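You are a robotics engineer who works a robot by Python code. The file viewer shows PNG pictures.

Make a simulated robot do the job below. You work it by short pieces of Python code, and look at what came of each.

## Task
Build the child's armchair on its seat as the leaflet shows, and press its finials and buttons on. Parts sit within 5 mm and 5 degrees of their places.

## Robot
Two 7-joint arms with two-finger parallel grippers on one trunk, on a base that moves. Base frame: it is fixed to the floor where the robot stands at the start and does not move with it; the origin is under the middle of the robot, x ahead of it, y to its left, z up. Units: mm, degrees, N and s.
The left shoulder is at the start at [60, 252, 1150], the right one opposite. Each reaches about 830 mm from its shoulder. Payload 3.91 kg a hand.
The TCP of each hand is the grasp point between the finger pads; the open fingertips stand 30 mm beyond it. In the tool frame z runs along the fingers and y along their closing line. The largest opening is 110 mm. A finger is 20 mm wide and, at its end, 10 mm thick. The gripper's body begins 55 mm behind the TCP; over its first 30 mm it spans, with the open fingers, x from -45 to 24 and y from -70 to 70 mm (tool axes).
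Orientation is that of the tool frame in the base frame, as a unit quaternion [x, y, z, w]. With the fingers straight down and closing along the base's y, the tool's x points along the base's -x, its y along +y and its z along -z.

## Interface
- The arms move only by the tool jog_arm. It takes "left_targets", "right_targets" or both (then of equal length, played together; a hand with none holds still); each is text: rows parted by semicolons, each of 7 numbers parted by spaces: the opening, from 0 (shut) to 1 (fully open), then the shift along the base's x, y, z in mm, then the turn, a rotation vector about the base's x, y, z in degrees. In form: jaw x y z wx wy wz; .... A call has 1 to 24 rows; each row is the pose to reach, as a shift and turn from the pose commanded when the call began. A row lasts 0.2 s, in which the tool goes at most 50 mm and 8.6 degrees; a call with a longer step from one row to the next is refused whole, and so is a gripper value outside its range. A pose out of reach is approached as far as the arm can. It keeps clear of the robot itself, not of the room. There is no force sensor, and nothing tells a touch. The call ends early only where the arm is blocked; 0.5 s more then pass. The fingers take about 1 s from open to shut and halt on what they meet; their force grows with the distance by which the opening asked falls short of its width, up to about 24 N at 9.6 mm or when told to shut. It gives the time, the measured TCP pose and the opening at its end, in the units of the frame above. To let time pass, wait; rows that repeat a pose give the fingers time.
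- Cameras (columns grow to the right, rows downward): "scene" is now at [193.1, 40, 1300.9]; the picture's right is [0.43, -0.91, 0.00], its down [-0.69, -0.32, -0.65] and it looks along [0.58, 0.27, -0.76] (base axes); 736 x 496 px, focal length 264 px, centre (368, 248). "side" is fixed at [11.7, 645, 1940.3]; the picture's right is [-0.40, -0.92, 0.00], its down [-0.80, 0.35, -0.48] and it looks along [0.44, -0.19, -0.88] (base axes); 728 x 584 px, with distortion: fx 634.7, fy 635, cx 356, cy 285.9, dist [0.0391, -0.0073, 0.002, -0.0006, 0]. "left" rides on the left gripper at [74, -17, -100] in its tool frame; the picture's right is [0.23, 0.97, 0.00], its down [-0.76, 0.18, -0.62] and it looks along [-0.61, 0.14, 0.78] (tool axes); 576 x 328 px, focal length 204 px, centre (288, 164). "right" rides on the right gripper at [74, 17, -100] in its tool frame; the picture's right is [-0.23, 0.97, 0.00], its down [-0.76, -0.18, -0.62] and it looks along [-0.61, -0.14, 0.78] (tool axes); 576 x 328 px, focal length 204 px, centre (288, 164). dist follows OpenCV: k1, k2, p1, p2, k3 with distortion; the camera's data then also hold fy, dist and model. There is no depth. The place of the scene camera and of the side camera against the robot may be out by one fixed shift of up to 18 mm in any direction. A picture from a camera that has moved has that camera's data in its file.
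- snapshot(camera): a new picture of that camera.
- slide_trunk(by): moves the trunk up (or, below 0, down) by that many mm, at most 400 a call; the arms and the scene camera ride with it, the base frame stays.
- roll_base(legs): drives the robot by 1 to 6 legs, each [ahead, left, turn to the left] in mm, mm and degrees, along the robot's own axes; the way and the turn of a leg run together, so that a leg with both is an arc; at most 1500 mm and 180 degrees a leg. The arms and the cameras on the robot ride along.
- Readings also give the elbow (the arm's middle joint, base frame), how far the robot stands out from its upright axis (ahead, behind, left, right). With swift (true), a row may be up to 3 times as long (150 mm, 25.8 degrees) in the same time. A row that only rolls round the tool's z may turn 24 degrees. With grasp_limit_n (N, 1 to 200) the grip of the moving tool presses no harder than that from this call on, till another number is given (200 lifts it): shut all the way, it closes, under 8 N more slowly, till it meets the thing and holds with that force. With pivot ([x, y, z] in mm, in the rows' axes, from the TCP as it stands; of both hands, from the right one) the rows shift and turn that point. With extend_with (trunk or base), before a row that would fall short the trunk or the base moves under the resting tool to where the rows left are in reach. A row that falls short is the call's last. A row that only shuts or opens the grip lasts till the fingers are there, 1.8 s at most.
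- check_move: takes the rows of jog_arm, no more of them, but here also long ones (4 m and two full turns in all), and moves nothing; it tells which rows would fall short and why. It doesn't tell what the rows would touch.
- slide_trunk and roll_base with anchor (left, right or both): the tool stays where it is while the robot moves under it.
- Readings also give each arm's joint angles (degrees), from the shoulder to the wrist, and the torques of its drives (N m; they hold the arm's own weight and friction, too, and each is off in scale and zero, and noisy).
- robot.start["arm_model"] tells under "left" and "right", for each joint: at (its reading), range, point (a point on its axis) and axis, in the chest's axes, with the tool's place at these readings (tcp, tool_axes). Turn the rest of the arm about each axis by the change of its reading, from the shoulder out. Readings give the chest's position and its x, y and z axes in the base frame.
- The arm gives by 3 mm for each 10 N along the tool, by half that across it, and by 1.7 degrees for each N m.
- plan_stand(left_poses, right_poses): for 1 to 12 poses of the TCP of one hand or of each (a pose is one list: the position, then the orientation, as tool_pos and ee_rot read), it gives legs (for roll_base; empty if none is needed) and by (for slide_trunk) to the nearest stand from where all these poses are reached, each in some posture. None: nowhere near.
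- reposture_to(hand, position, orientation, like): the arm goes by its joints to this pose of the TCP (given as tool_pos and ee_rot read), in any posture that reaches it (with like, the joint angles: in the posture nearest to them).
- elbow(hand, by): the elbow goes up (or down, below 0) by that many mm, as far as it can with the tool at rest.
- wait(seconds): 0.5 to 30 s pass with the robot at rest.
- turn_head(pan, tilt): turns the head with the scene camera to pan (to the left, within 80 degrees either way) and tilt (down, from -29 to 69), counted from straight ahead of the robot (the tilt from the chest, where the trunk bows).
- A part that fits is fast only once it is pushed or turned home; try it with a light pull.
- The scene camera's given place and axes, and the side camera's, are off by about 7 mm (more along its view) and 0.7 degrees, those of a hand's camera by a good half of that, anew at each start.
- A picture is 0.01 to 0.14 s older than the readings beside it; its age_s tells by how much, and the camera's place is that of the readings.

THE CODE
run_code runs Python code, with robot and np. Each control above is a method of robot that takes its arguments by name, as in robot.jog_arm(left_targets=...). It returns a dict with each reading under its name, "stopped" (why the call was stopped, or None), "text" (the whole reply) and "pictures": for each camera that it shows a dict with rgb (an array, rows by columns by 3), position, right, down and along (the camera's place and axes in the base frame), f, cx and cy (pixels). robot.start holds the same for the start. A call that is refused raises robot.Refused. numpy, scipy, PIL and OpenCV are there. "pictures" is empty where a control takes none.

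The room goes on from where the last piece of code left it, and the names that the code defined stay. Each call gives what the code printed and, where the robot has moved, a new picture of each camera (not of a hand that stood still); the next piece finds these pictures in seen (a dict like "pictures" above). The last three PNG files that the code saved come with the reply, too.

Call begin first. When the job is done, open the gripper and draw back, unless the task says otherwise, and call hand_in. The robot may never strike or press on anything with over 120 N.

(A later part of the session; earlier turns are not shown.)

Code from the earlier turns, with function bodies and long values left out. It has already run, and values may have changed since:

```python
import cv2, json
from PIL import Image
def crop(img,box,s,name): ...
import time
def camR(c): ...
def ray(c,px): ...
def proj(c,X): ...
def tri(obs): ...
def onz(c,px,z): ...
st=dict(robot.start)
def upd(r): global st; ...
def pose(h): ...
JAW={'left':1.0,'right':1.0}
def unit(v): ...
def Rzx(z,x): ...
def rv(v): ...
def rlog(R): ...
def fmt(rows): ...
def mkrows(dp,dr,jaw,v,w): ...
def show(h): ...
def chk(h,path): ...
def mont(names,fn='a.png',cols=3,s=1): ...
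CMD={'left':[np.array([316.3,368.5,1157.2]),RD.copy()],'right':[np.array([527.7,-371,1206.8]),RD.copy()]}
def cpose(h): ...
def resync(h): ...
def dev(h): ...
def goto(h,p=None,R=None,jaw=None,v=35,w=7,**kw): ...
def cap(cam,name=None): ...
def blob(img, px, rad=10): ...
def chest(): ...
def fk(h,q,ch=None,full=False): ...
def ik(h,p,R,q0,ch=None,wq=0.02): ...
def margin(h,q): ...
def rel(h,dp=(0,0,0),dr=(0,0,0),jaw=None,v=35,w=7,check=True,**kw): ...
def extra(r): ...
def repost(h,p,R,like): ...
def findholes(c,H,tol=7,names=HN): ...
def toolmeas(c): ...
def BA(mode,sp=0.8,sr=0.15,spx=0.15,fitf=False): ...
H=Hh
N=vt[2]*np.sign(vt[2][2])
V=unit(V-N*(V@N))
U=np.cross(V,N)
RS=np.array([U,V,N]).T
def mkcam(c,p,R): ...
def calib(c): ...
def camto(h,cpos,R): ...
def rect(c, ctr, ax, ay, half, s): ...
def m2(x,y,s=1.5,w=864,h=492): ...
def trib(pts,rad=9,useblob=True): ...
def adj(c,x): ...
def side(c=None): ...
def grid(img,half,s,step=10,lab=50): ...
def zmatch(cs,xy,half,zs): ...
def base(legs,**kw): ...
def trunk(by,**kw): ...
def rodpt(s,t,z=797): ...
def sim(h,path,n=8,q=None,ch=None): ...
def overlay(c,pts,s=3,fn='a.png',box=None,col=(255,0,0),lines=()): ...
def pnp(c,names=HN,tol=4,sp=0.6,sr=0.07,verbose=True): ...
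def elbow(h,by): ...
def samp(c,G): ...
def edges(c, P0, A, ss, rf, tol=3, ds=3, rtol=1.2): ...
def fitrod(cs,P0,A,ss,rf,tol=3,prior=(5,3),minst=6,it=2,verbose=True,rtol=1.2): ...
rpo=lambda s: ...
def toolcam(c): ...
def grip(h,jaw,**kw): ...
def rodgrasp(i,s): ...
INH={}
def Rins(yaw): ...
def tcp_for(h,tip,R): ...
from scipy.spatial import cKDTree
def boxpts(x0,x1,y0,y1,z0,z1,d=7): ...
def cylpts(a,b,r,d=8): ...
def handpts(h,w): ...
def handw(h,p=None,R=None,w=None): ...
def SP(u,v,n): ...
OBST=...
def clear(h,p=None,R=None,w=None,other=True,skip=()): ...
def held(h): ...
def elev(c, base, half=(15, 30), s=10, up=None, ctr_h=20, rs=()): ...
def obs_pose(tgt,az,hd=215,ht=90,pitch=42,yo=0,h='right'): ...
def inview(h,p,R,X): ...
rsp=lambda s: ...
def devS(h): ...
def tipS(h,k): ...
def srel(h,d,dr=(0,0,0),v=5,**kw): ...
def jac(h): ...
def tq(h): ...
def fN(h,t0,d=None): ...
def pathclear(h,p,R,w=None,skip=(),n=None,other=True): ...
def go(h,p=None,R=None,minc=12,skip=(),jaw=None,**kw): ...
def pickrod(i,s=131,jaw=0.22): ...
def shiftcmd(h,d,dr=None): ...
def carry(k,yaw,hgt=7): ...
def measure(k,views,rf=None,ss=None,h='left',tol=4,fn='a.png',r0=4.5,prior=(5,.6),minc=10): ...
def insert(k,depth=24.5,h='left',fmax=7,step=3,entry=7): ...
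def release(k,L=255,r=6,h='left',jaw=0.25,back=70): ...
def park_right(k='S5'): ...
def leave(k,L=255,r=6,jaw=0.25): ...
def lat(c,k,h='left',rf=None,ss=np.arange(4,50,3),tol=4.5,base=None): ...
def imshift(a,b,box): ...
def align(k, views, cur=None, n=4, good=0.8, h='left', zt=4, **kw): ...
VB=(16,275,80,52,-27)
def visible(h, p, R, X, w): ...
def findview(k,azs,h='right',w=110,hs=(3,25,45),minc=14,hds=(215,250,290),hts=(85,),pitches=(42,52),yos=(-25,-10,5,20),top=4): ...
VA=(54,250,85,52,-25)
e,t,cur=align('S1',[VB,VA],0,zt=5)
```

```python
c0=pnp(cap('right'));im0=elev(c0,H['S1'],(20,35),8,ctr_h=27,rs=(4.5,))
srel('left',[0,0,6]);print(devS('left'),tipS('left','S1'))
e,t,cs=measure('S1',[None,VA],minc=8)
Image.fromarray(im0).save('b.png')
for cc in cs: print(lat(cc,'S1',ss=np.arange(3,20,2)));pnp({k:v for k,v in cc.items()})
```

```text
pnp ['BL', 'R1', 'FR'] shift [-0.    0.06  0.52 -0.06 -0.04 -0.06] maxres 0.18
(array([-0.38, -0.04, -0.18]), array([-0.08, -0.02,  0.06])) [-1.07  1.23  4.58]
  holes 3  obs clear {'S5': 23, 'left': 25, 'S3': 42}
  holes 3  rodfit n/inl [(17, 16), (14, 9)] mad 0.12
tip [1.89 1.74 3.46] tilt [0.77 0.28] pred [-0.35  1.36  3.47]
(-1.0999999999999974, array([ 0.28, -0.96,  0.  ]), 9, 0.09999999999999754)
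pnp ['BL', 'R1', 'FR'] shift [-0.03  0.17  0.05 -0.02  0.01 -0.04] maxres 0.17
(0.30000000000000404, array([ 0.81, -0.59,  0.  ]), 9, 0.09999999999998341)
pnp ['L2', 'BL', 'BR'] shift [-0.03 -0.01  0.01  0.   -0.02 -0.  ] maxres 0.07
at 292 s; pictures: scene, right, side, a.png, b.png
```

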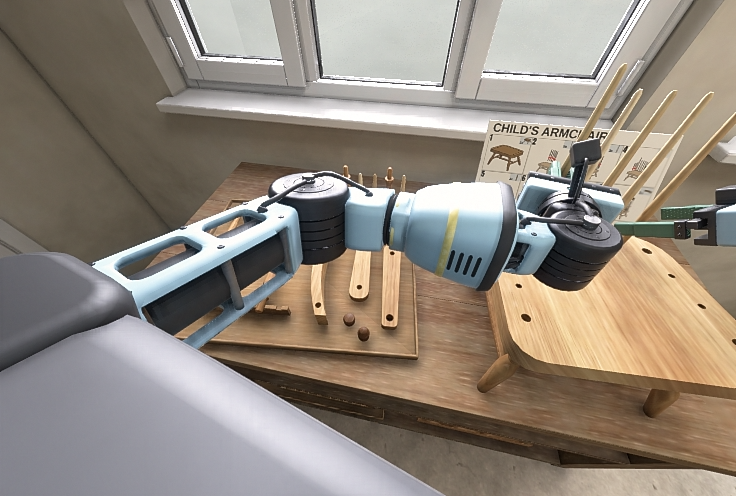

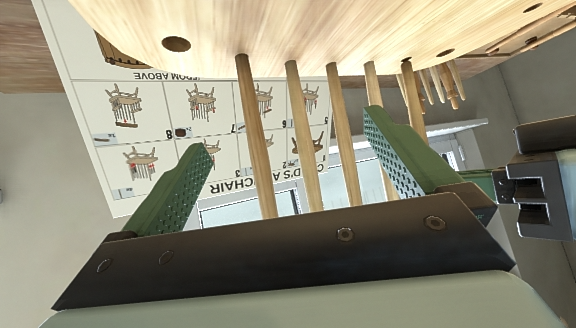

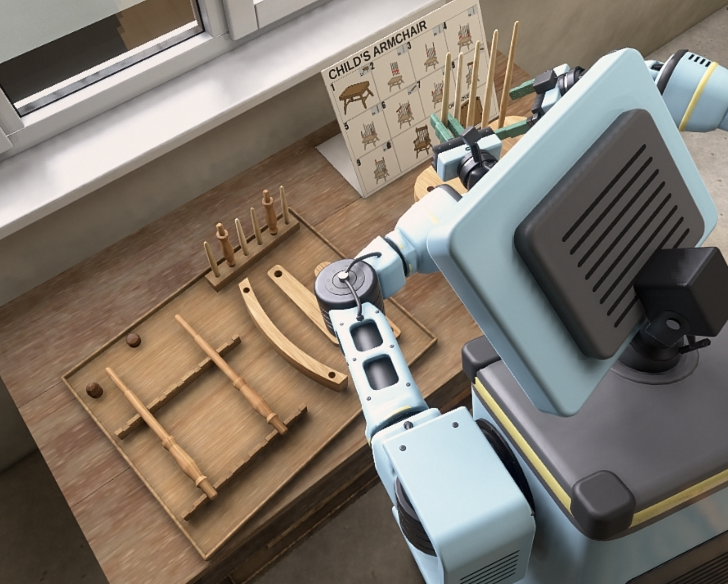

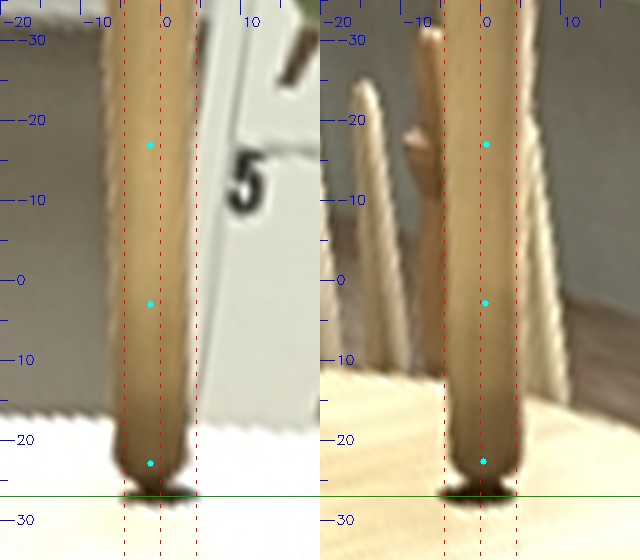

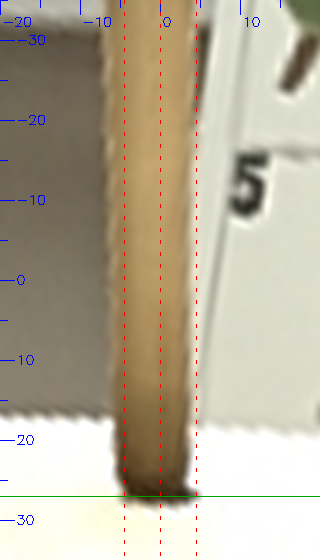

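```python
srel('left',[-1.7,-1.7,0])
e,t,cur=align('S1',[VB,VA],1,zt=4)
print(clear('left',cpose('left')[0]-N*32))
if np.linalg.norm(e[:2])<0.8:
    srel('left',[-e[0]*.7,-e[1]*.7,0]);z,f=insert('S1',fmax=6)
```

```text
holes 3  obs clear {'left': 22, 'S5': 23, 'seat': 49}
  holes 6  rodfit n/inl [(16, 10), (18, 15)] mad 0.20
tip [-1.06 -0.33  3.83] tilt [0.78 0.28] pred [-2.6   0.36  3.83]
  holes 5  obs clear {'S5': 23, 'left': 23, 'S3': 42}
  holes 3  rodfit n/inl [(19, 17), (17, 9)] mad 0.23
tip [ 0.13 -1.33  4.08] tilt [0.3  0.24] pred [-1.06 -0.95  4.08]
  holes 3  obs clear {'S5': 23, 'left': 24, 'seat': 49}
  holes 5  rodfit n/inl [(16, 13), (19, 17)] mad 0.11
tip [-0.42 -0.76  3.14] tilt [0.75 0.45] pred [-1.43 -0.08  3.14]
  holes 4  obs clear {'S5': 23, 'left': 25, 'S3': 42}
  holes 3  rodfit n/inl [(17, 15), (17, 11)] mad 0.11
tip [-0.5   0.74  4.6 ] tilt [-0.05  0.25] pred [-0.78  1.54  4.6 ]
{'S2': 16, 'seat': 49, 'right': 55, 'S3': 56}
at 301 s; pictures: scene, side, a.png
```

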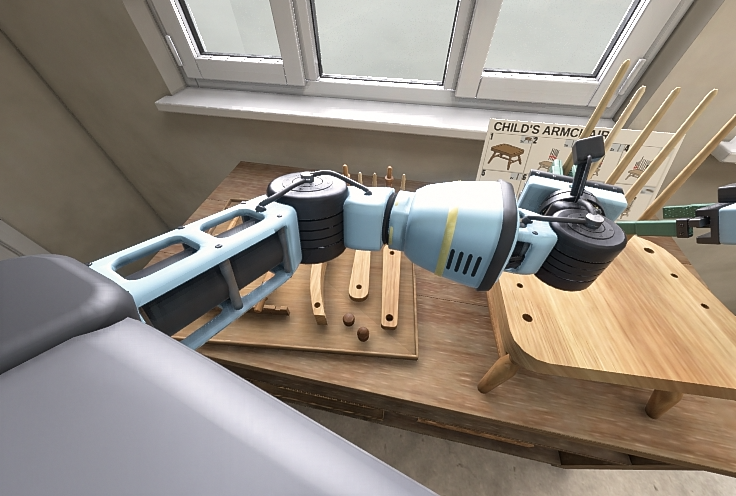

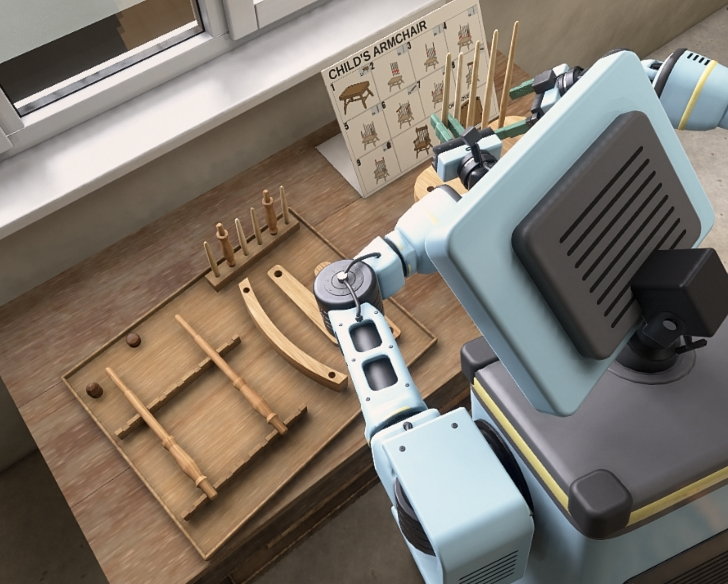

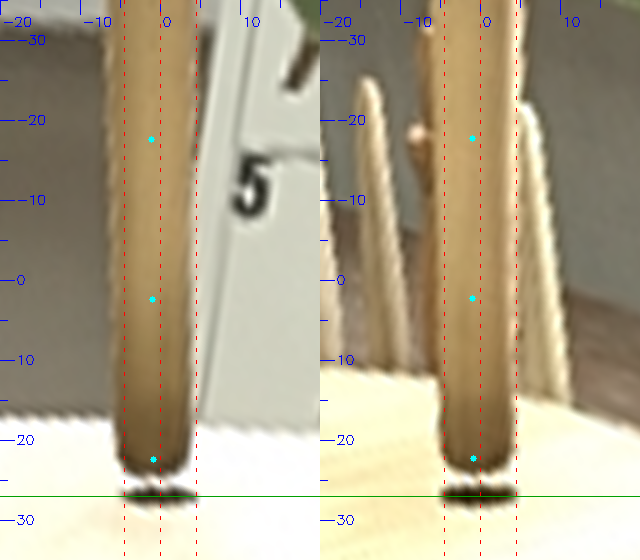

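```python
def wiggle(h,r=2.0,turns=1,n=10,down=0):
    rows=[]
    for i in range(1,n*turns+1):
        a=2*np.pi*i/n;rr=r*min(1,i/3);rows.append([JAW[h],*(RS@np.array([rr*np.cos(a),rr*np.sin(a),-down*i/(n*turns)])),0,0,0])
    rows.append([JAW[h],*(-N*down),0,0,0])
    r_=upd(robot.jog_arm(**{h+'_targets':fmt(rows)}));CMD[h][0]=CMD[h][0]-N*down
    if r_['stopped']: print('STOPPED',r_['stopped'])
def insert(k,depth=24.5,h='left',fmax=7,first=None,fe=3.0,sign=1):
    t0=tq(h);z=tipS(h,k)[2];zc=z;log=[];wig=0
    def P(): print(' '.join('(%.1f %.1f F%.1f)'%l[:3]+l[3] for l in log))
    while True:
        stp=(zc+1.5 if not log else 2.0) if zc>-4 else (6 if zc>-depth+10 else 2.5)
        srel(h,[0,0,-stp],v=3);zc-=stp;f=fN(h,t0);z=tipS(h,k)[2];log.append((zc,z,f,''))
        while f>fe and z>-depth+6 and wig<3:
            wiggle(h,1.5+0.75*wig);wig+=1;f=fN(h,t0);z=tipS(h,k)[2];log.append((zc,z,f,'w'))
        if f>fmax or zc<-depth-6: break
    P();return z,f
print(tipS('left','S1'))
z,f=insert('S1')
```

```text
[-0.63  1.5   4.22]
(-1.5 -1.9 F0.7) (-3.5 -2.5 F-0.2) (-5.5 -6.9 F0.8) (-11.5 -12.3 F0.6) (-17.5 -18.5 F1.1) (-20.0 -19.2 F1.9) (-22.5 -21.8 F-0.3) (-25.0 -24.4 F5.4) (-27.5 -24.4 F12.4)
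at 308 s; pictures: scene, left, side
```

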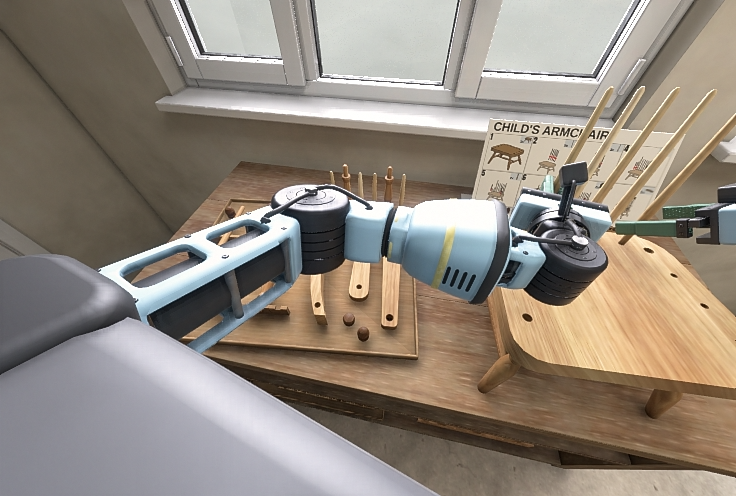

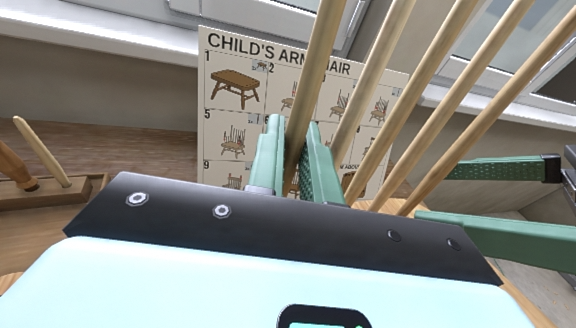

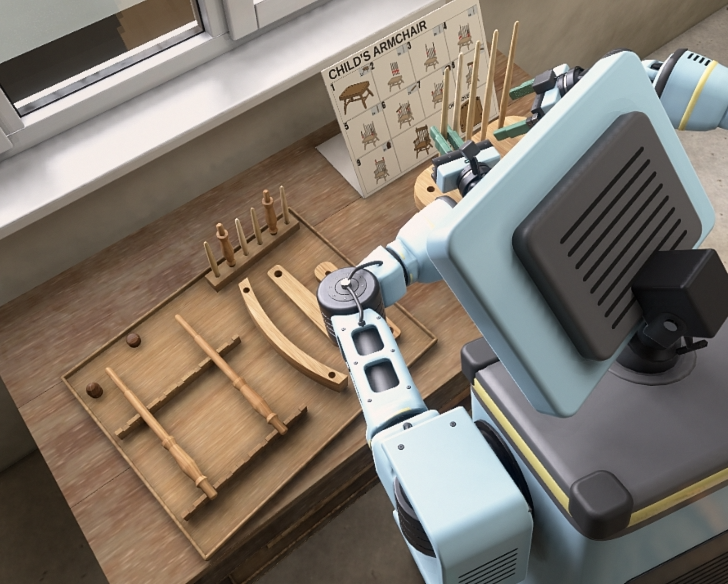

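```python
def park_right(k='S5'):
    P,R=cpose('right');go('right',P-RS@np.array([50,35,-15]),minc=8)
    return go('right',*obs_pose(H[k],35,340,130,48,-15),minc=8)
leave('S1')
pickrod(5,s=160,jaw=0.28)
```

```text
width 27.8 None []
{'S1': 36, 'S2': 56, 'seat': 67}
{'S1': 60, 'S2': 87, 'seat': 90} {}
left p [456.8 839.8 925.2] z [ 0.   -0.01 -1.  ] x [0.94 0.35 0.  ] w 31.0 q [87.3, 87.0, -72.8, 92.1, 88.6, -81.4, -154.2] el [148.9, 839.3, 1160.9]
edge offs [2.  0.2 0.2 0.4 0.5 0.4]
(array([-0.98, -2.99, -0.46]), array([-0.18, -0.27, -0.14]))
width 14.7 None []
(array([-155.03,   -0.38,    5.4 ]), array([ 1.,  0., -0.]))
width 14.7
at 326 s; pictures: scene, right, left, side
```

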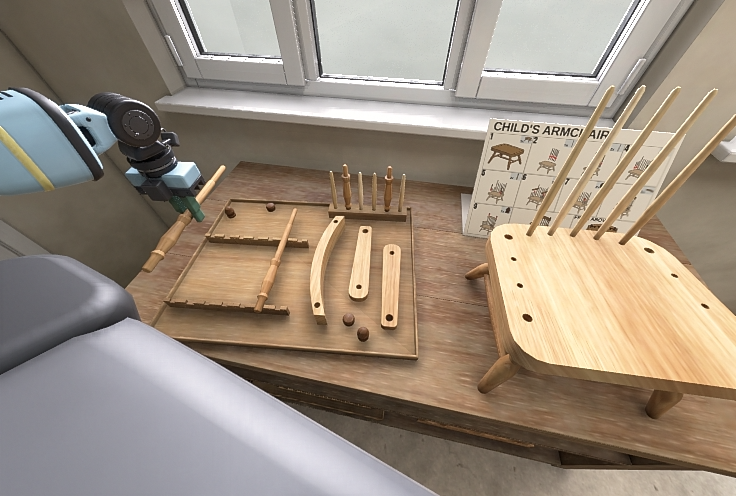

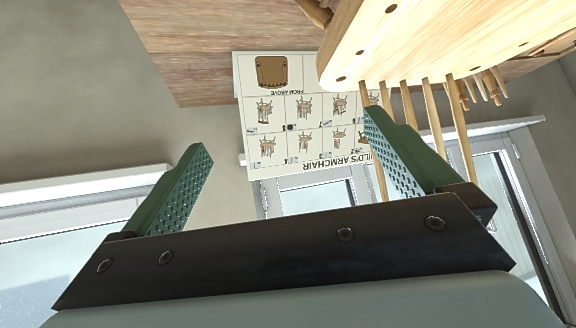

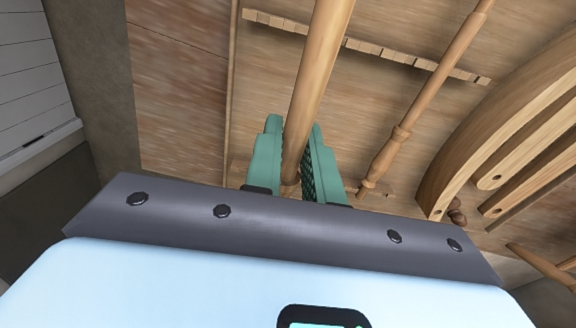

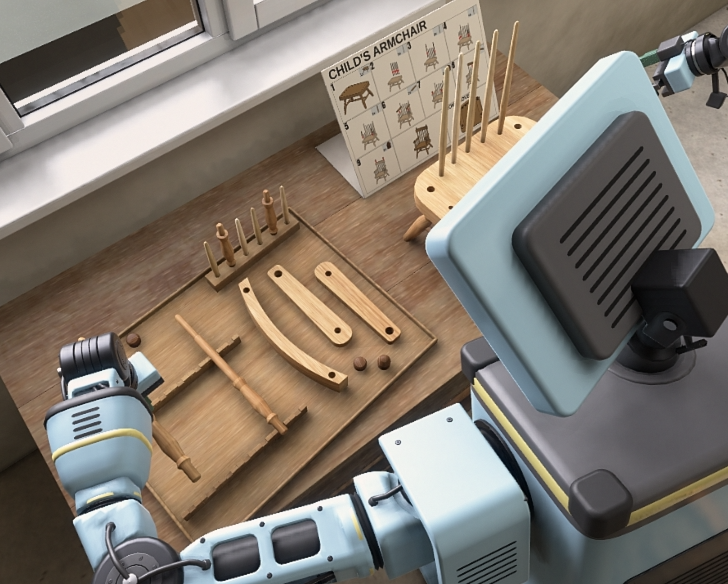

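```python
carry('BL',-14,10)
for az in(8,14,48,54): print(findview('BL',[az],top=3))
```

```text
{'S1': 13, 'seat': 30, 'S2': 53}
devs [[0.1, 1.3, -1.4], [-0.3, -1.5, -0.5], [-2.9, -1.2, 2.3]]
{'seat': 10, 'S1': 13, 'S2': 53}
left p [ 667.9  214.1 1104.7] z [ 0.99  0.05 -0.1 ] x [0.1  0.03 0.99] w 14.7 q [98.3, 5.1, -82.5, 93.0, -8.7, -89.9, -95.3] el [428.4, 509.8, 1096.2]
[]
[((14, 290, 85, 52, -25), 32)]
[((48, 215, 85, 52, 20), 18), ((48, 250, 85, 42, 20), 33), ((48, 250, 85, 52, 20), 43)]
[((54, 215, 85, 42, 20), 16), ((54, 215, 85, 52, 20), 16), ((54, 250, 85, 42, 20), 33)]
at 333 s; pictures: scene, left, side
```

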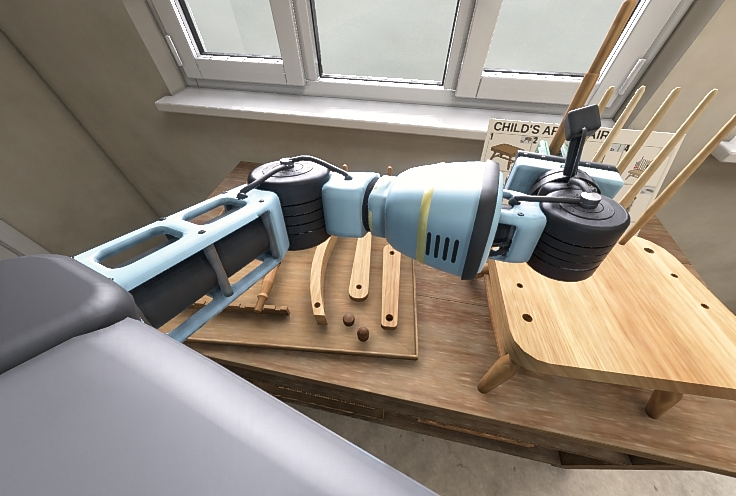

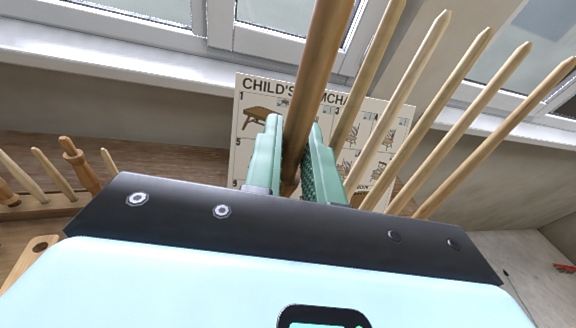

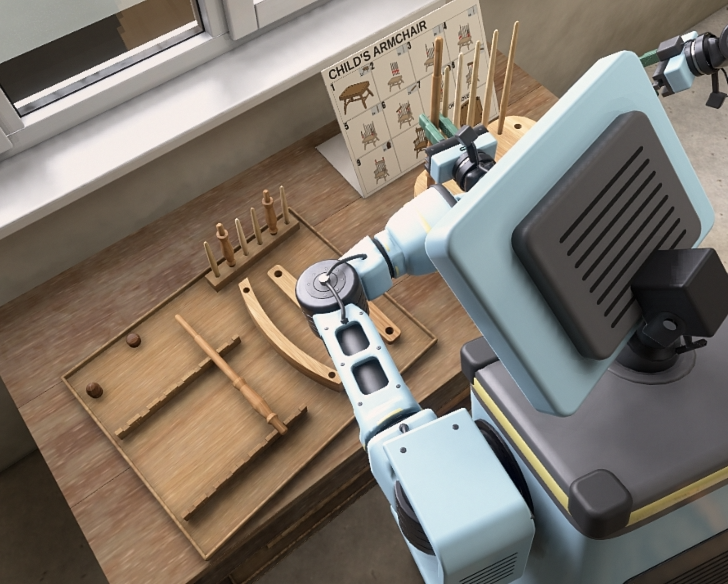

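```python
VB=(14,290,85,52,-25);VA=(54,250,85,42,20)
rpo2=lambda s: np.interp(s,[0,30,33,39,72,117],[7,7,11,8.5,12,8.5])
SSP=np.r_[np.arange(3,28,2),np.arange(46,100,5)]
e,t,cs=measure('BL',[VB,VA],rf=rpo2,ss=SSP,r0=7,tol=5)
sc=side()
Image.fromarray(elev(sc,H['BL'],(25,45),8,ctr_h=35,rs=(7,))).save('b.png')
```

```text
obs clear {'left': 32, 'seat': 56, 'leftarm': 78}
  holes 3  obs clear {'left': 32, 'seat': 33, 'S2': 39}
  holes 4  rodfit n/inl [(14, 11), (15, 9)] mad 0.12
tip [ 1.19  0.26 10.39] tilt [-0.33 -0.57] pred [ 0.6   0.2  10.39]
at 338 s; pictures: scene, right, side, a.png, b.png
```

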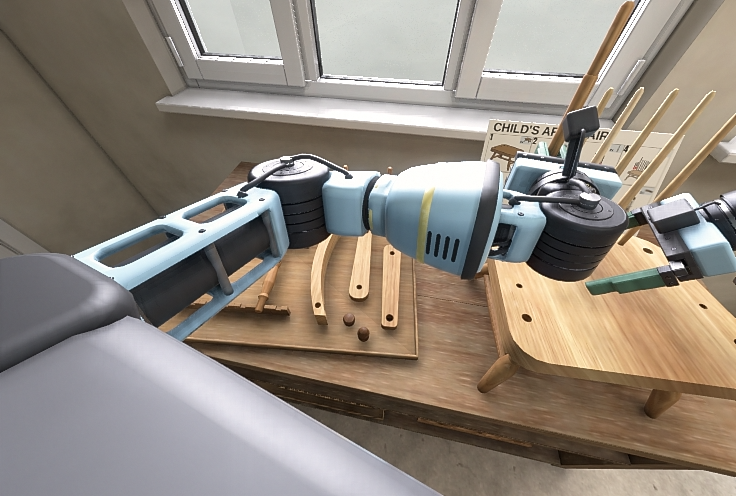

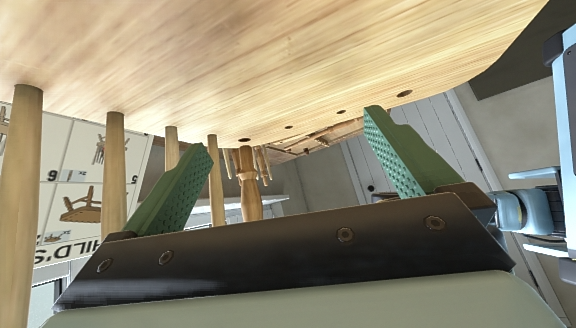

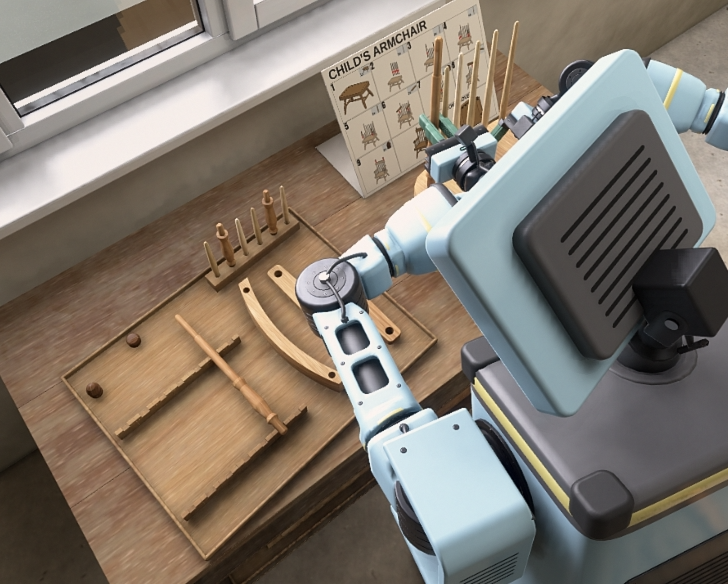

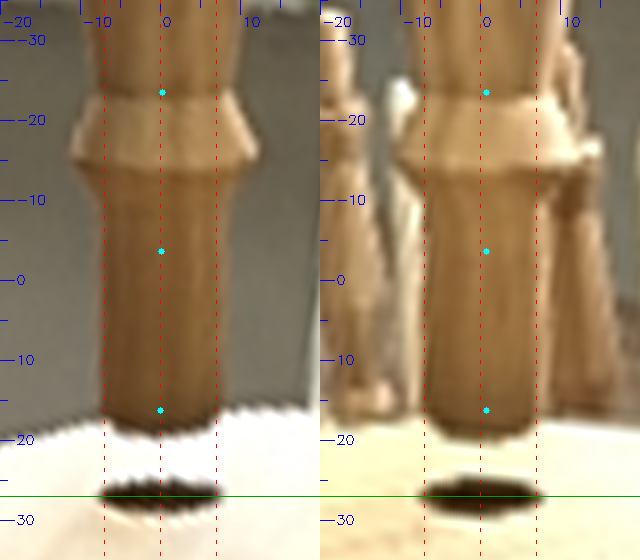

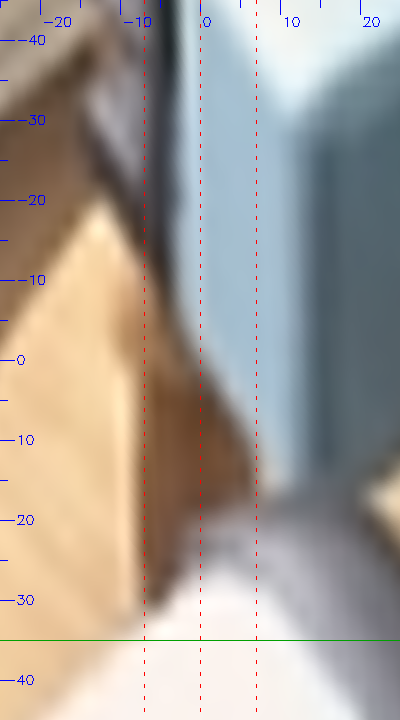

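```python
rpo2=lambda s: np.interp(s,[0,28,33,41,72,117],[7.4,7.4,11.5,8.7,12,8.5])
INH['left']=(INH['left'][0]-1.4*INH['left'][1],INH['left'][1])
srel('left',[-1.0,-0.3,-4.5])
e,t,cur=align('BL',[VB,VA],1,n=2,zt=4.5,rf=rpo2,ss=SSP,r0=7.4,good=1.0)
print(clear('left',cpose('left')[0]-N*35))
z,f=insert('BL',depth=28)
```

```text
holes 3  obs clear {'left': 31, 'seat': 34, 'S2': 45}
  holes 5  rodfit n/inl [(24, 14), (16, 14)] mad 0.12
tip [0.09 0.24 3.39] tilt [-1.42 -0.7 ] pred [-1.82 -0.04  3.39]
{'S1': 12, 'right': 20, 'S2': 53, 'seat': 75}
(-1.5 -1.5 F0.1) (-3.5 -3.9 F0.3) (-5.5 -5.5 F0.5) (-11.5 -12.0 F-0.3) (-17.5 -17.2 F-0.2) (-23.5 -22.5 F0.3) (-26.0 -26.7 F-0.2) (-28.5 -27.2 F4.7) (-31.0 -26.3 F10.1)
at 348 s; pictures: scene, right, left, side, a.png
```

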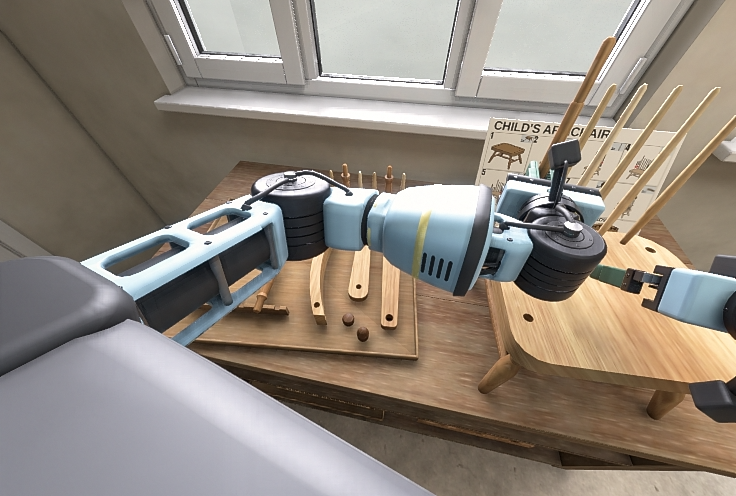

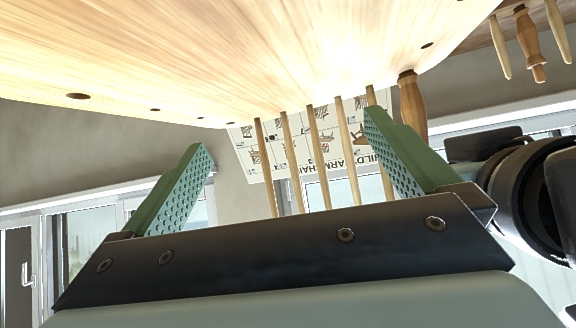

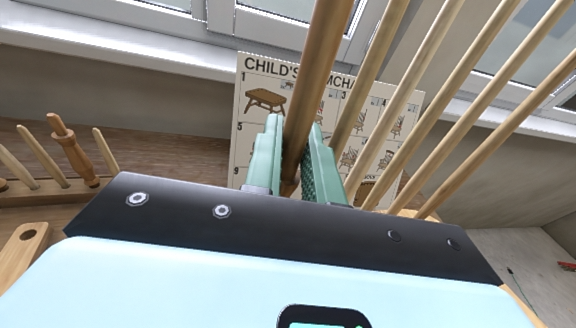

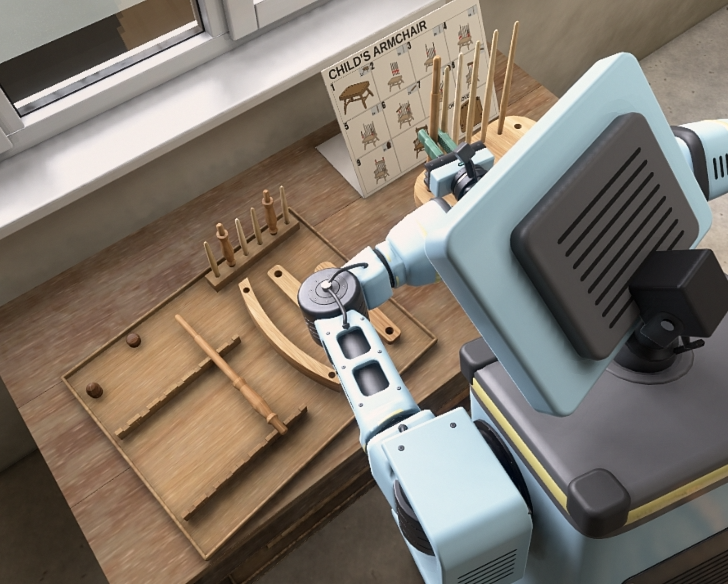

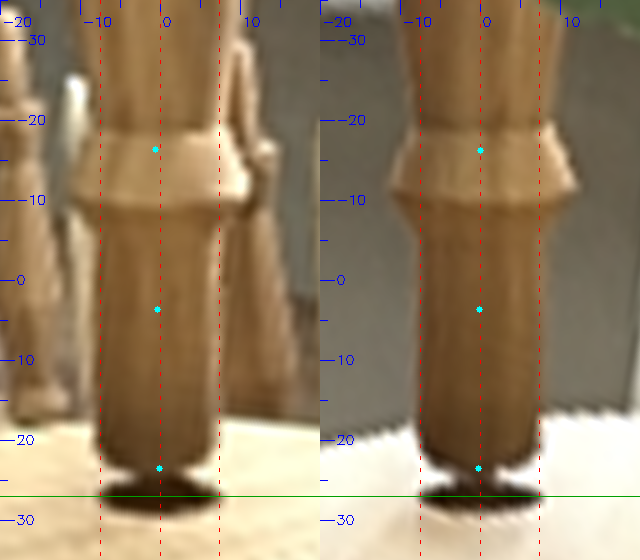

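```python
t1=tq('left');srel('left',[0,0,-4]);print(tipS('left','BL'),fN('left',t1))
c=pnp(cap('right'));im1=elev(c,H['BL'],(20,25),10,ctr_h=17,rs=(7.4,))
srel('left',[0,0,4])
def park_right(k='S5'):
    P,R=cpose('right');go('right',P-RS@np.array([50,35,-15]),minc=8)
    return go('right',*obs_pose(H[k],35,340,130,48,-15),minc=8)
leave('BL',L=300,r=10,jaw=0.27)
Image.fromarray(im1).save('a.png')
```

```text
[  1.41  -0.86 -26.75] 9.831388965104589
pnp ['L2', 'R1', 'FR'] shift [ 0.18 -0.79  0.11  0.01 -0.02 -0.06] maxres 0.11
width 29.4 None []
{'BL': 33, 'S1': 58, 'S2': 89}
{'BL': 49, 'S1': 83} {}
at 360 s; pictures: scene, right, left, side, a.png
```

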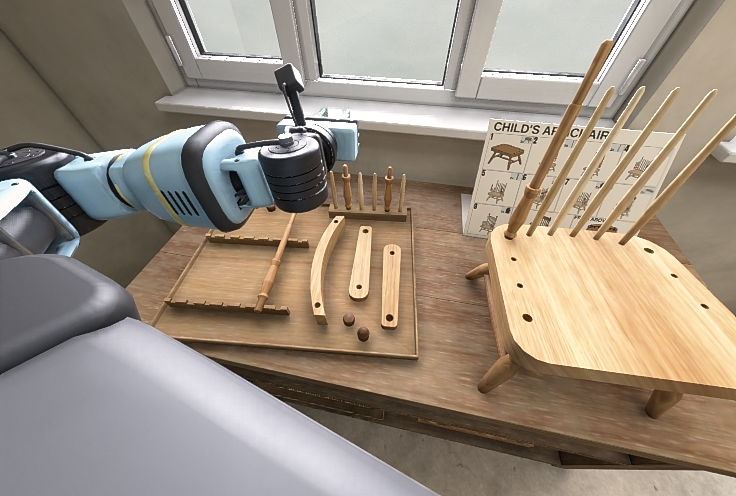

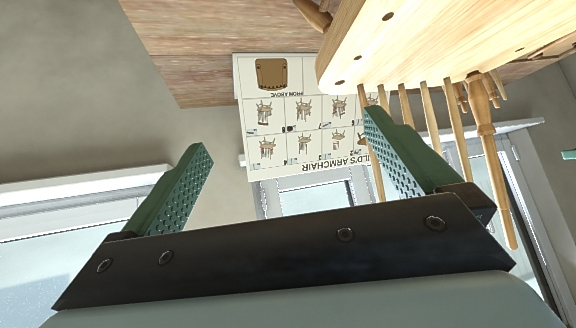

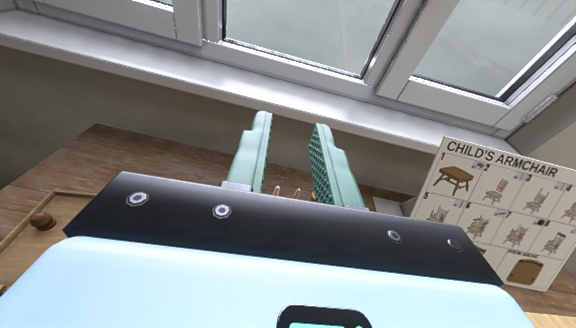

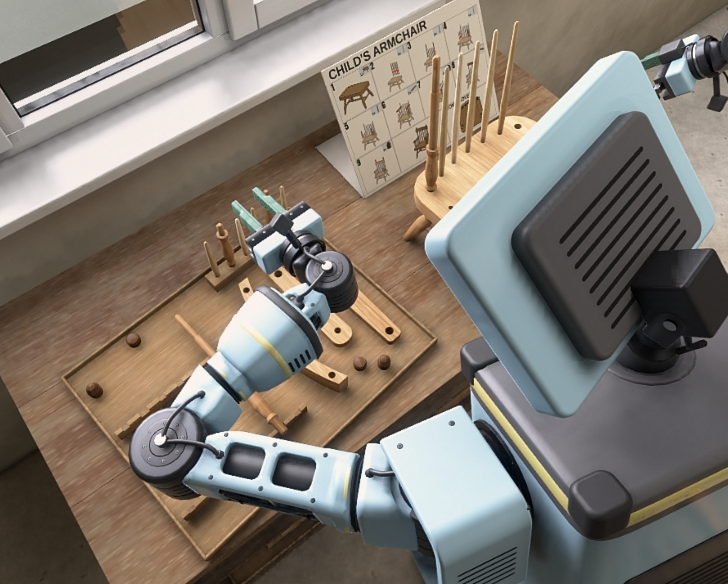

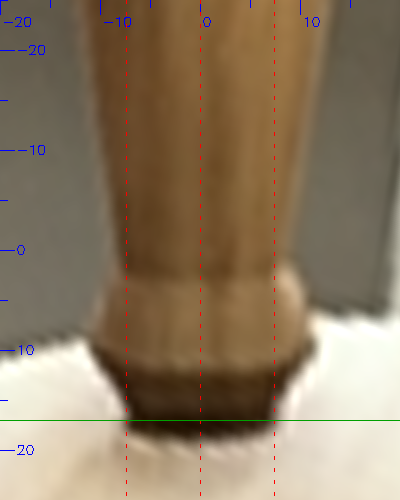

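```python
pickrod(1,s=160,jaw=0.28)
INH['left']=(INH['left'][0]-1.4*INH['left'][1],INH['left'][1])
assert 13<st['left_width']<16
go('left',[600,600,1150],Rins(0))
base([[10,-190,0]]);show('left');show('right')
Ri=Rins(-12);k='BR'
path=[(tcp_for('left',H['S1']+N*60-U*100,Ri),Ri),(tcp_for('left',H[k]+N*50-U*70,Ri),Ri),(tcp_for('left',H[k]+N*30,Ri),Ri),(tcp_for('left',H[k]-N*28,Ri),Ri)]
sim('left',path,n=3);chk('left',path)
for p,R in path: print(clear('left',p,R))
```

```text
left p [513.9 693.1 928.6] z [ 0.  0. -1.] x [0.94 0.35 0.  ] w 30.4 q [90.8, 71.9, -72.7, 101.5, 82.6, -87.5, -130.6] el [229.9, 815.1, 1132.4]
edge offs [0.4 0.4 0.6 0.6 0.6 0.6]
(array([ 1.76, -1.3 , -0.65]), array([ 0.13, -0.09, -0.03]))
width 14.3 None []
(array([-156.49,   -0.74,    3.96]), array([ 1.  , -0.  ,  0.01]))
width 14.3
None [] [60.7, 57.3, -0.4] [95.6, 59.1, 1180.4] [649.0, 280.0, 618.0, 629.0]
left p [ 611.3  403.3 1147.7] z [ 0.95  0.29 -0.1 ] x [0.1  0.02 0.99] w 14.3 q [95.3, 67.4, -70.9, 131.6, 3.7, -80.7, -97.7] el [265.4, 608.0, 1134.3]
right p [ 646.3 -395.5 1072.5] z [ 0.52  0.43 -0.74] x [-0.6  -0.42 -0.67] w 110.1 q [132.2, 71.6, -108.5, 82.8, 119.8, -54.2, -33.8] el [239.2, -498.6, 1206.1]
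[ 102.   27.  -76.  125.   -0. -103. -100.] err 0.0 margin 11 elbow [ 420.  436. 1120.]
[105.  -7. -81.  80.  -4. -92. -97.] err 0.0 margin 14 elbow [ 439.  241. 1132.]
[104.  -6. -81.  68.  -5. -79. -95.] err 0.0 margin 17 elbow [ 439.  244. 1124.]
[ 99.  -6. -85.  67.  -9. -78. -90.] err 0.0 margin 17 elbow [ 433.  243. 1095.]
every row is in reach
{'BL': 56, 'S1': 66, 'S2': 82, 'S3': 101}
{'S5': 55, 'S4': 89, 'S3': 125, 'S2': 153}
{'S5': 16, 'S4': 57, 'S3': 74, 'S2': 101}
{'S5': 16, 'S4': 57, 'S3': 74, 'seat': 80}
at 374 s; pictures: scene, right, left, side
```

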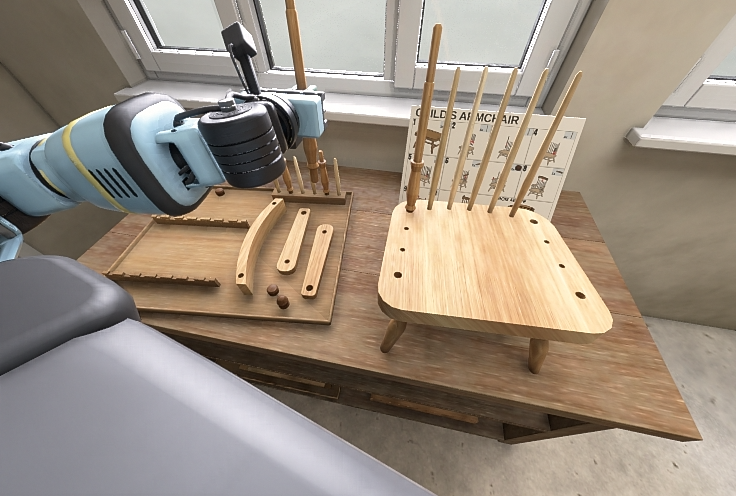

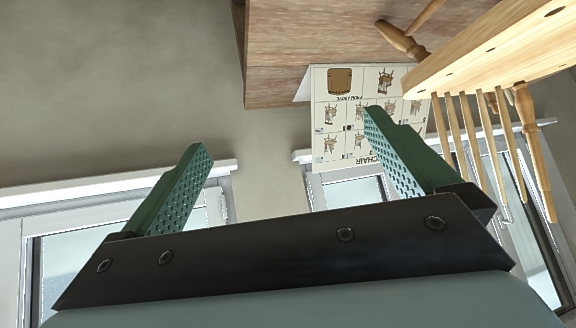

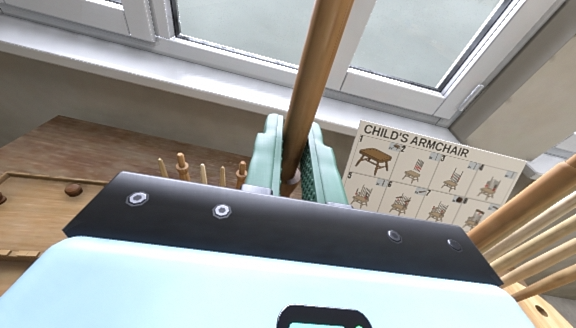

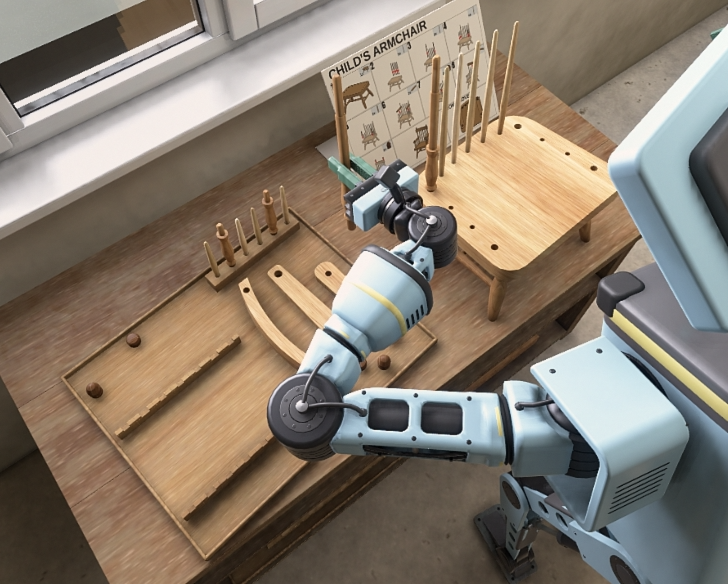

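```python
ds=[]
print(go('left',tcp_for('left',H['BL']+N*60-U*100+V*60,Ri),Ri))
for p,R in path[:3]: print(go('left',p,R));ds.append(dev('left')[0])
print(np.array(ds));shiftcmd('left',np.mean(ds,0))
go('left',tcp_for('left',H[k]+N*10,Ri),Ri,minc=5,v=12);show('left')
for az in(20,28,62,70): print(findview('BR',[az],top=3))
```

```text
{'seat': 61, 'BL': 75}
{'BL': 51, 'seat': 61, 'S1': 66}
{'S5': 50, 'seat': 51, 'S4': 61}
{'S5': 16, 'seat': 31, 'S4': 57}
[[ 2.42 -0.46  4.87]
 [-2.17  2.21  0.96]
 [ 0.77 -0.78  0.46]]
left p [ 743.   -25.2 1104.8] z [ 0.99  0.09 -0.1 ] x [0.1  0.03 0.99] w 14.3 q [101.7, -6.7, -82.1, 67.2, -7.1, -78.6, -93.9] el [433.9, 242.9, 1111.9]
[((20, 290, 85, 52, -25), 40), ((20, 290, 85, 42, -10), 23), ((20, 290, 85, 52, -10), 22)]
[((28, 250, 85, 52, -25), 24), ((28, 290, 85, 42, -10), 34), ((28, 290, 85, 42, 5), 30)]
[((62, 215, 85, 52, -25), 40), ((62, 215, 85, 52, 20), 34), ((62, 215, 85, 52, 5), 27)]
[((70, 215, 85, 42, 20), 33), ((70, 215, 85, 52, -25), 53), ((70, 215, 85, 52, -10), 33)]
at 380 s; pictures: scene, left, side
```

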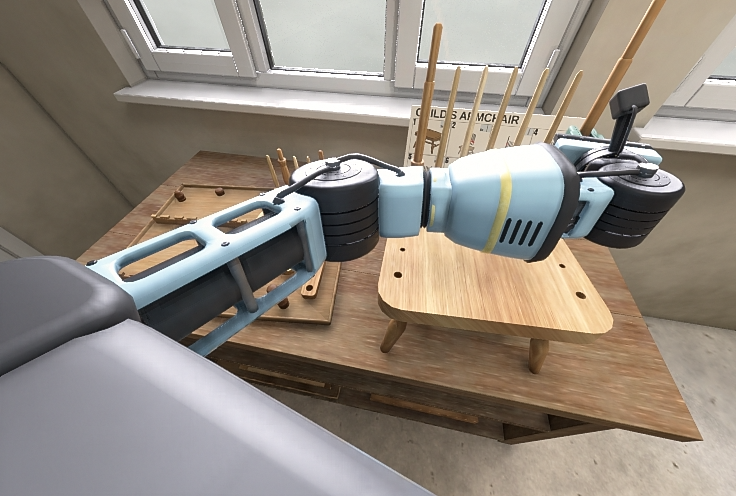

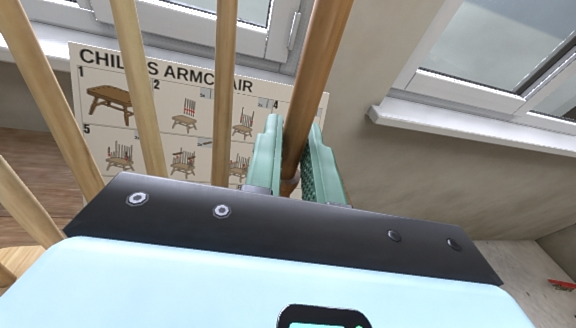

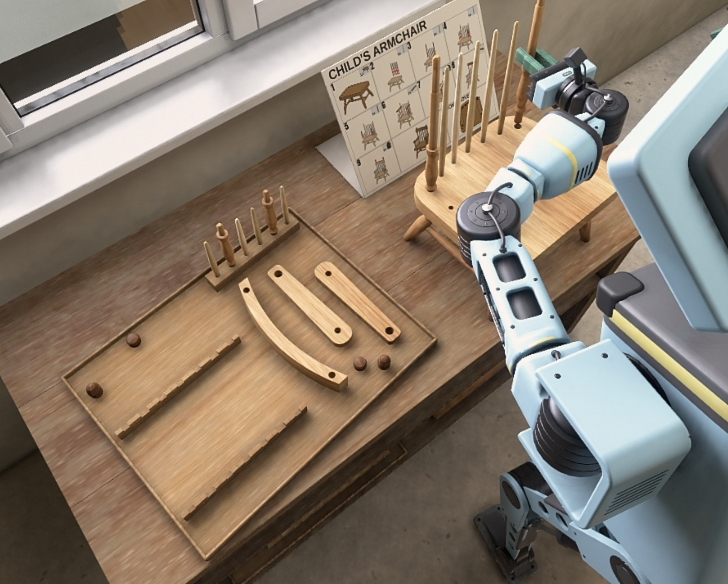

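```python
def measure(k,views,rf=None,ss=None,h='left',tol=4,fn='a.png',r0=4.5,prior=(5,.6),minc=10,useside=False):
    o='right' if h=='left' else 'left';cs=[]
    for v in views:
        if v is not None: print('  obs clear',go(o,*obs_pose(H[k],*v,h=o),minc=minc))
        cs.append(pnp(cap(o),verbose=False));print('  holes',cs[-1].get('nob'),end='')
    if useside: cs.append(side())
    tp,a=held(h)
    ss=np.r_[np.arange(3,12,2),np.arange(14,85,5)] if ss is None else ss
    p1,a1,ob=fitrod(cs,tp,a,ss,rf or rsp,tol=tol,prior=prior)
    e=(p1-H[k])@RS;t=np.degrees(a1@RS)[:2]
    print('tip',e,'tilt',t,'pred',(tp-H[k])@RS)
    ims=[]
    for cc in cs:
        im=elev(cc,H[k],(20,35),8,ctr_h=27,rs=(r0,));L=unit(np.cross(H[k]-cc['position'],N))
        for s in(0,20,40):
            X=p1+a1*s;o_=cc['position'];nrm=np.cross(L,N);Y=o_+(X-o_)*((H[k]-o_)@nrm)/((X-o_)@nrm)-H[k]
            cv2.circle(im,(int((20+Y@L)*8),int((35+27-Y@N)*8)),3,(0,255,255),-1)
        ims.append(im)
    mont(ims,fn,cols=len(ims));return e,t,cs
VB=(20,290,85,52,-25);VA=(62,215,85,52,5)
e,t,cs=measure('BR',[VB,VA],rf=rpo2,ss=SSP,r0=7.4,tol=5,useside=True)
```

```text
obs clear {'left': 40, 'seat': 59, 'leftarm': 84}
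  holes 2  obs clear {'left': 25, 'seat': 56, 'leftheld': 78}
  holes 4  rodfit n/inl [(16, 16), (22, 18), (16, 11)] mad 0.12
tip [ 3.3  -2.79  7.07] tilt [-0.13  0.45] pred [ 0.31 -1.64  7.1 ]
at 385 s; pictures: scene, right, side, a.png
```

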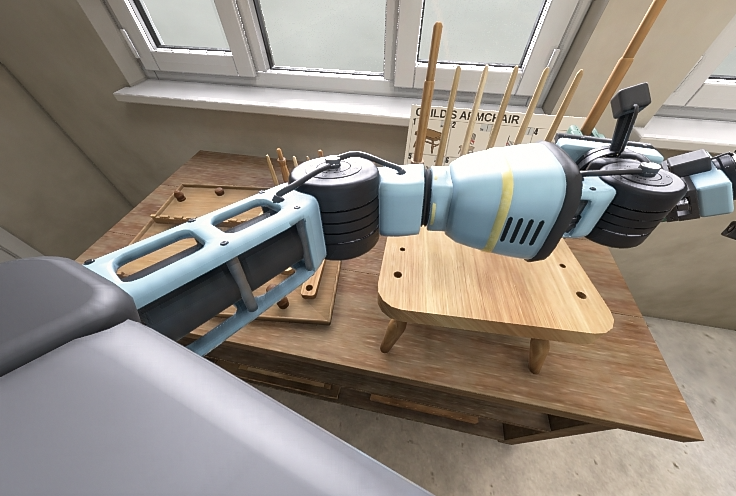

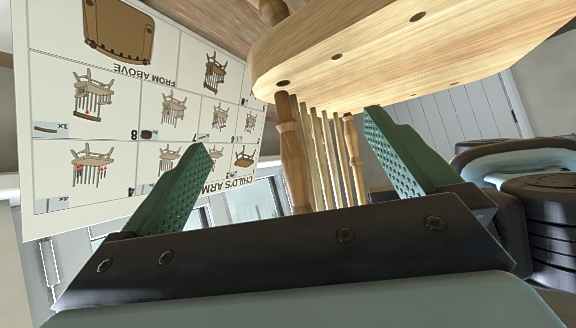

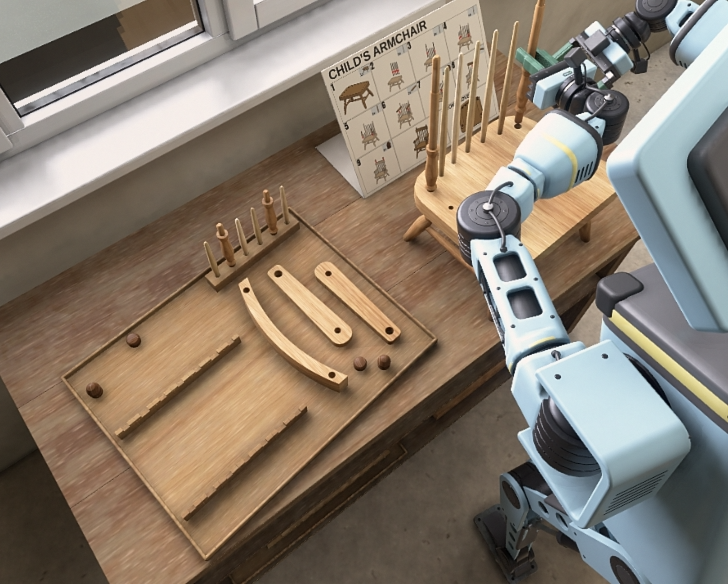

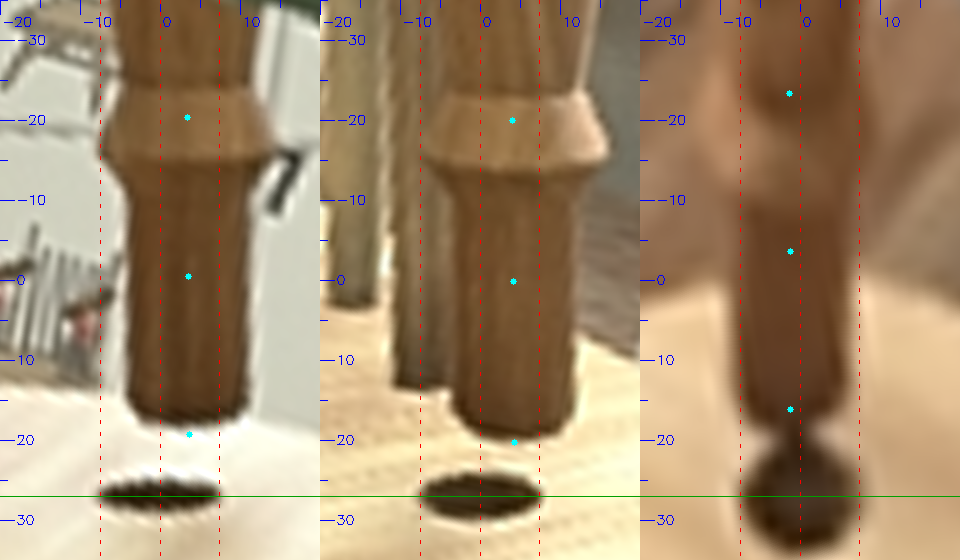

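```python
INH['left']=(INH['left'][0]+2.2*INH['left'][1],INH['left'][1])
srel('left',[-e[0],-e[1],-4.5])
for it in range(3):
    e,t,cs=measure('BR',[None],rf=rpo2,ss=SSP,r0=7.4,tol=5,useside=True)
    if np.linalg.norm(e[:2])<0.8: break
    srel('left',[-e[0],-e[1],0])
go('right',*obs_pose(H['BR'],62,260,85,52,0))
print(clear('left',cpose('left')[0]-N*35))
z,f=insert('BR',depth=26)
Image.fromarray(elev(pnp(cap('right')),H['BR'],(20,25),10,ctr_h=17,rs=(7.4,))).save('b.png')
```

```text
holes 3  rodfit n/inl [(18, 9), (16, 14)] mad 0.10
tip [-1.87 -0.16  4.64] tilt [0.08 0.79] pred [-6.48  1.11  4.69]
  holes 3  rodfit n/inl [(14, 9), (14, 13)] mad 0.08
tip [-0.01  1.07  6.14] tilt [-0.04  0.69] pred [-3.57  2.07  6.17]
  holes 3  rodfit n/inl [(23, 18), (17, 16)] mad 0.19
tip [1.1  0.8  4.97] tilt [-2.3  -2.47] pred [-2.24  1.19  5.  ]
{'S5': 17, 'right': 28, 'S4': 57, 'S3': 75}
(-1.5 -1.4 F-0.1) (-3.5 -2.6 F-0.2) (-5.5 -4.3 F-0.2) (-11.5 -9.7 F-0.1) (-17.5 -16.7 F0.2) (-20.0 -19.0 F0.1) (-22.5 -21.8 F0.5) (-25.0 -24.2 F0.1) (-27.5 -24.4 F5.4) (-30.0 -25.1 F10.0)
pnp ['FL', 'L2', 'R2', 'R1'] shift [-0.12  0.88 -0.17  0.04  0.02  0.17] maxres 0.06
at 394 s; pictures: scene, right, left, side, a.png, b.png
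```

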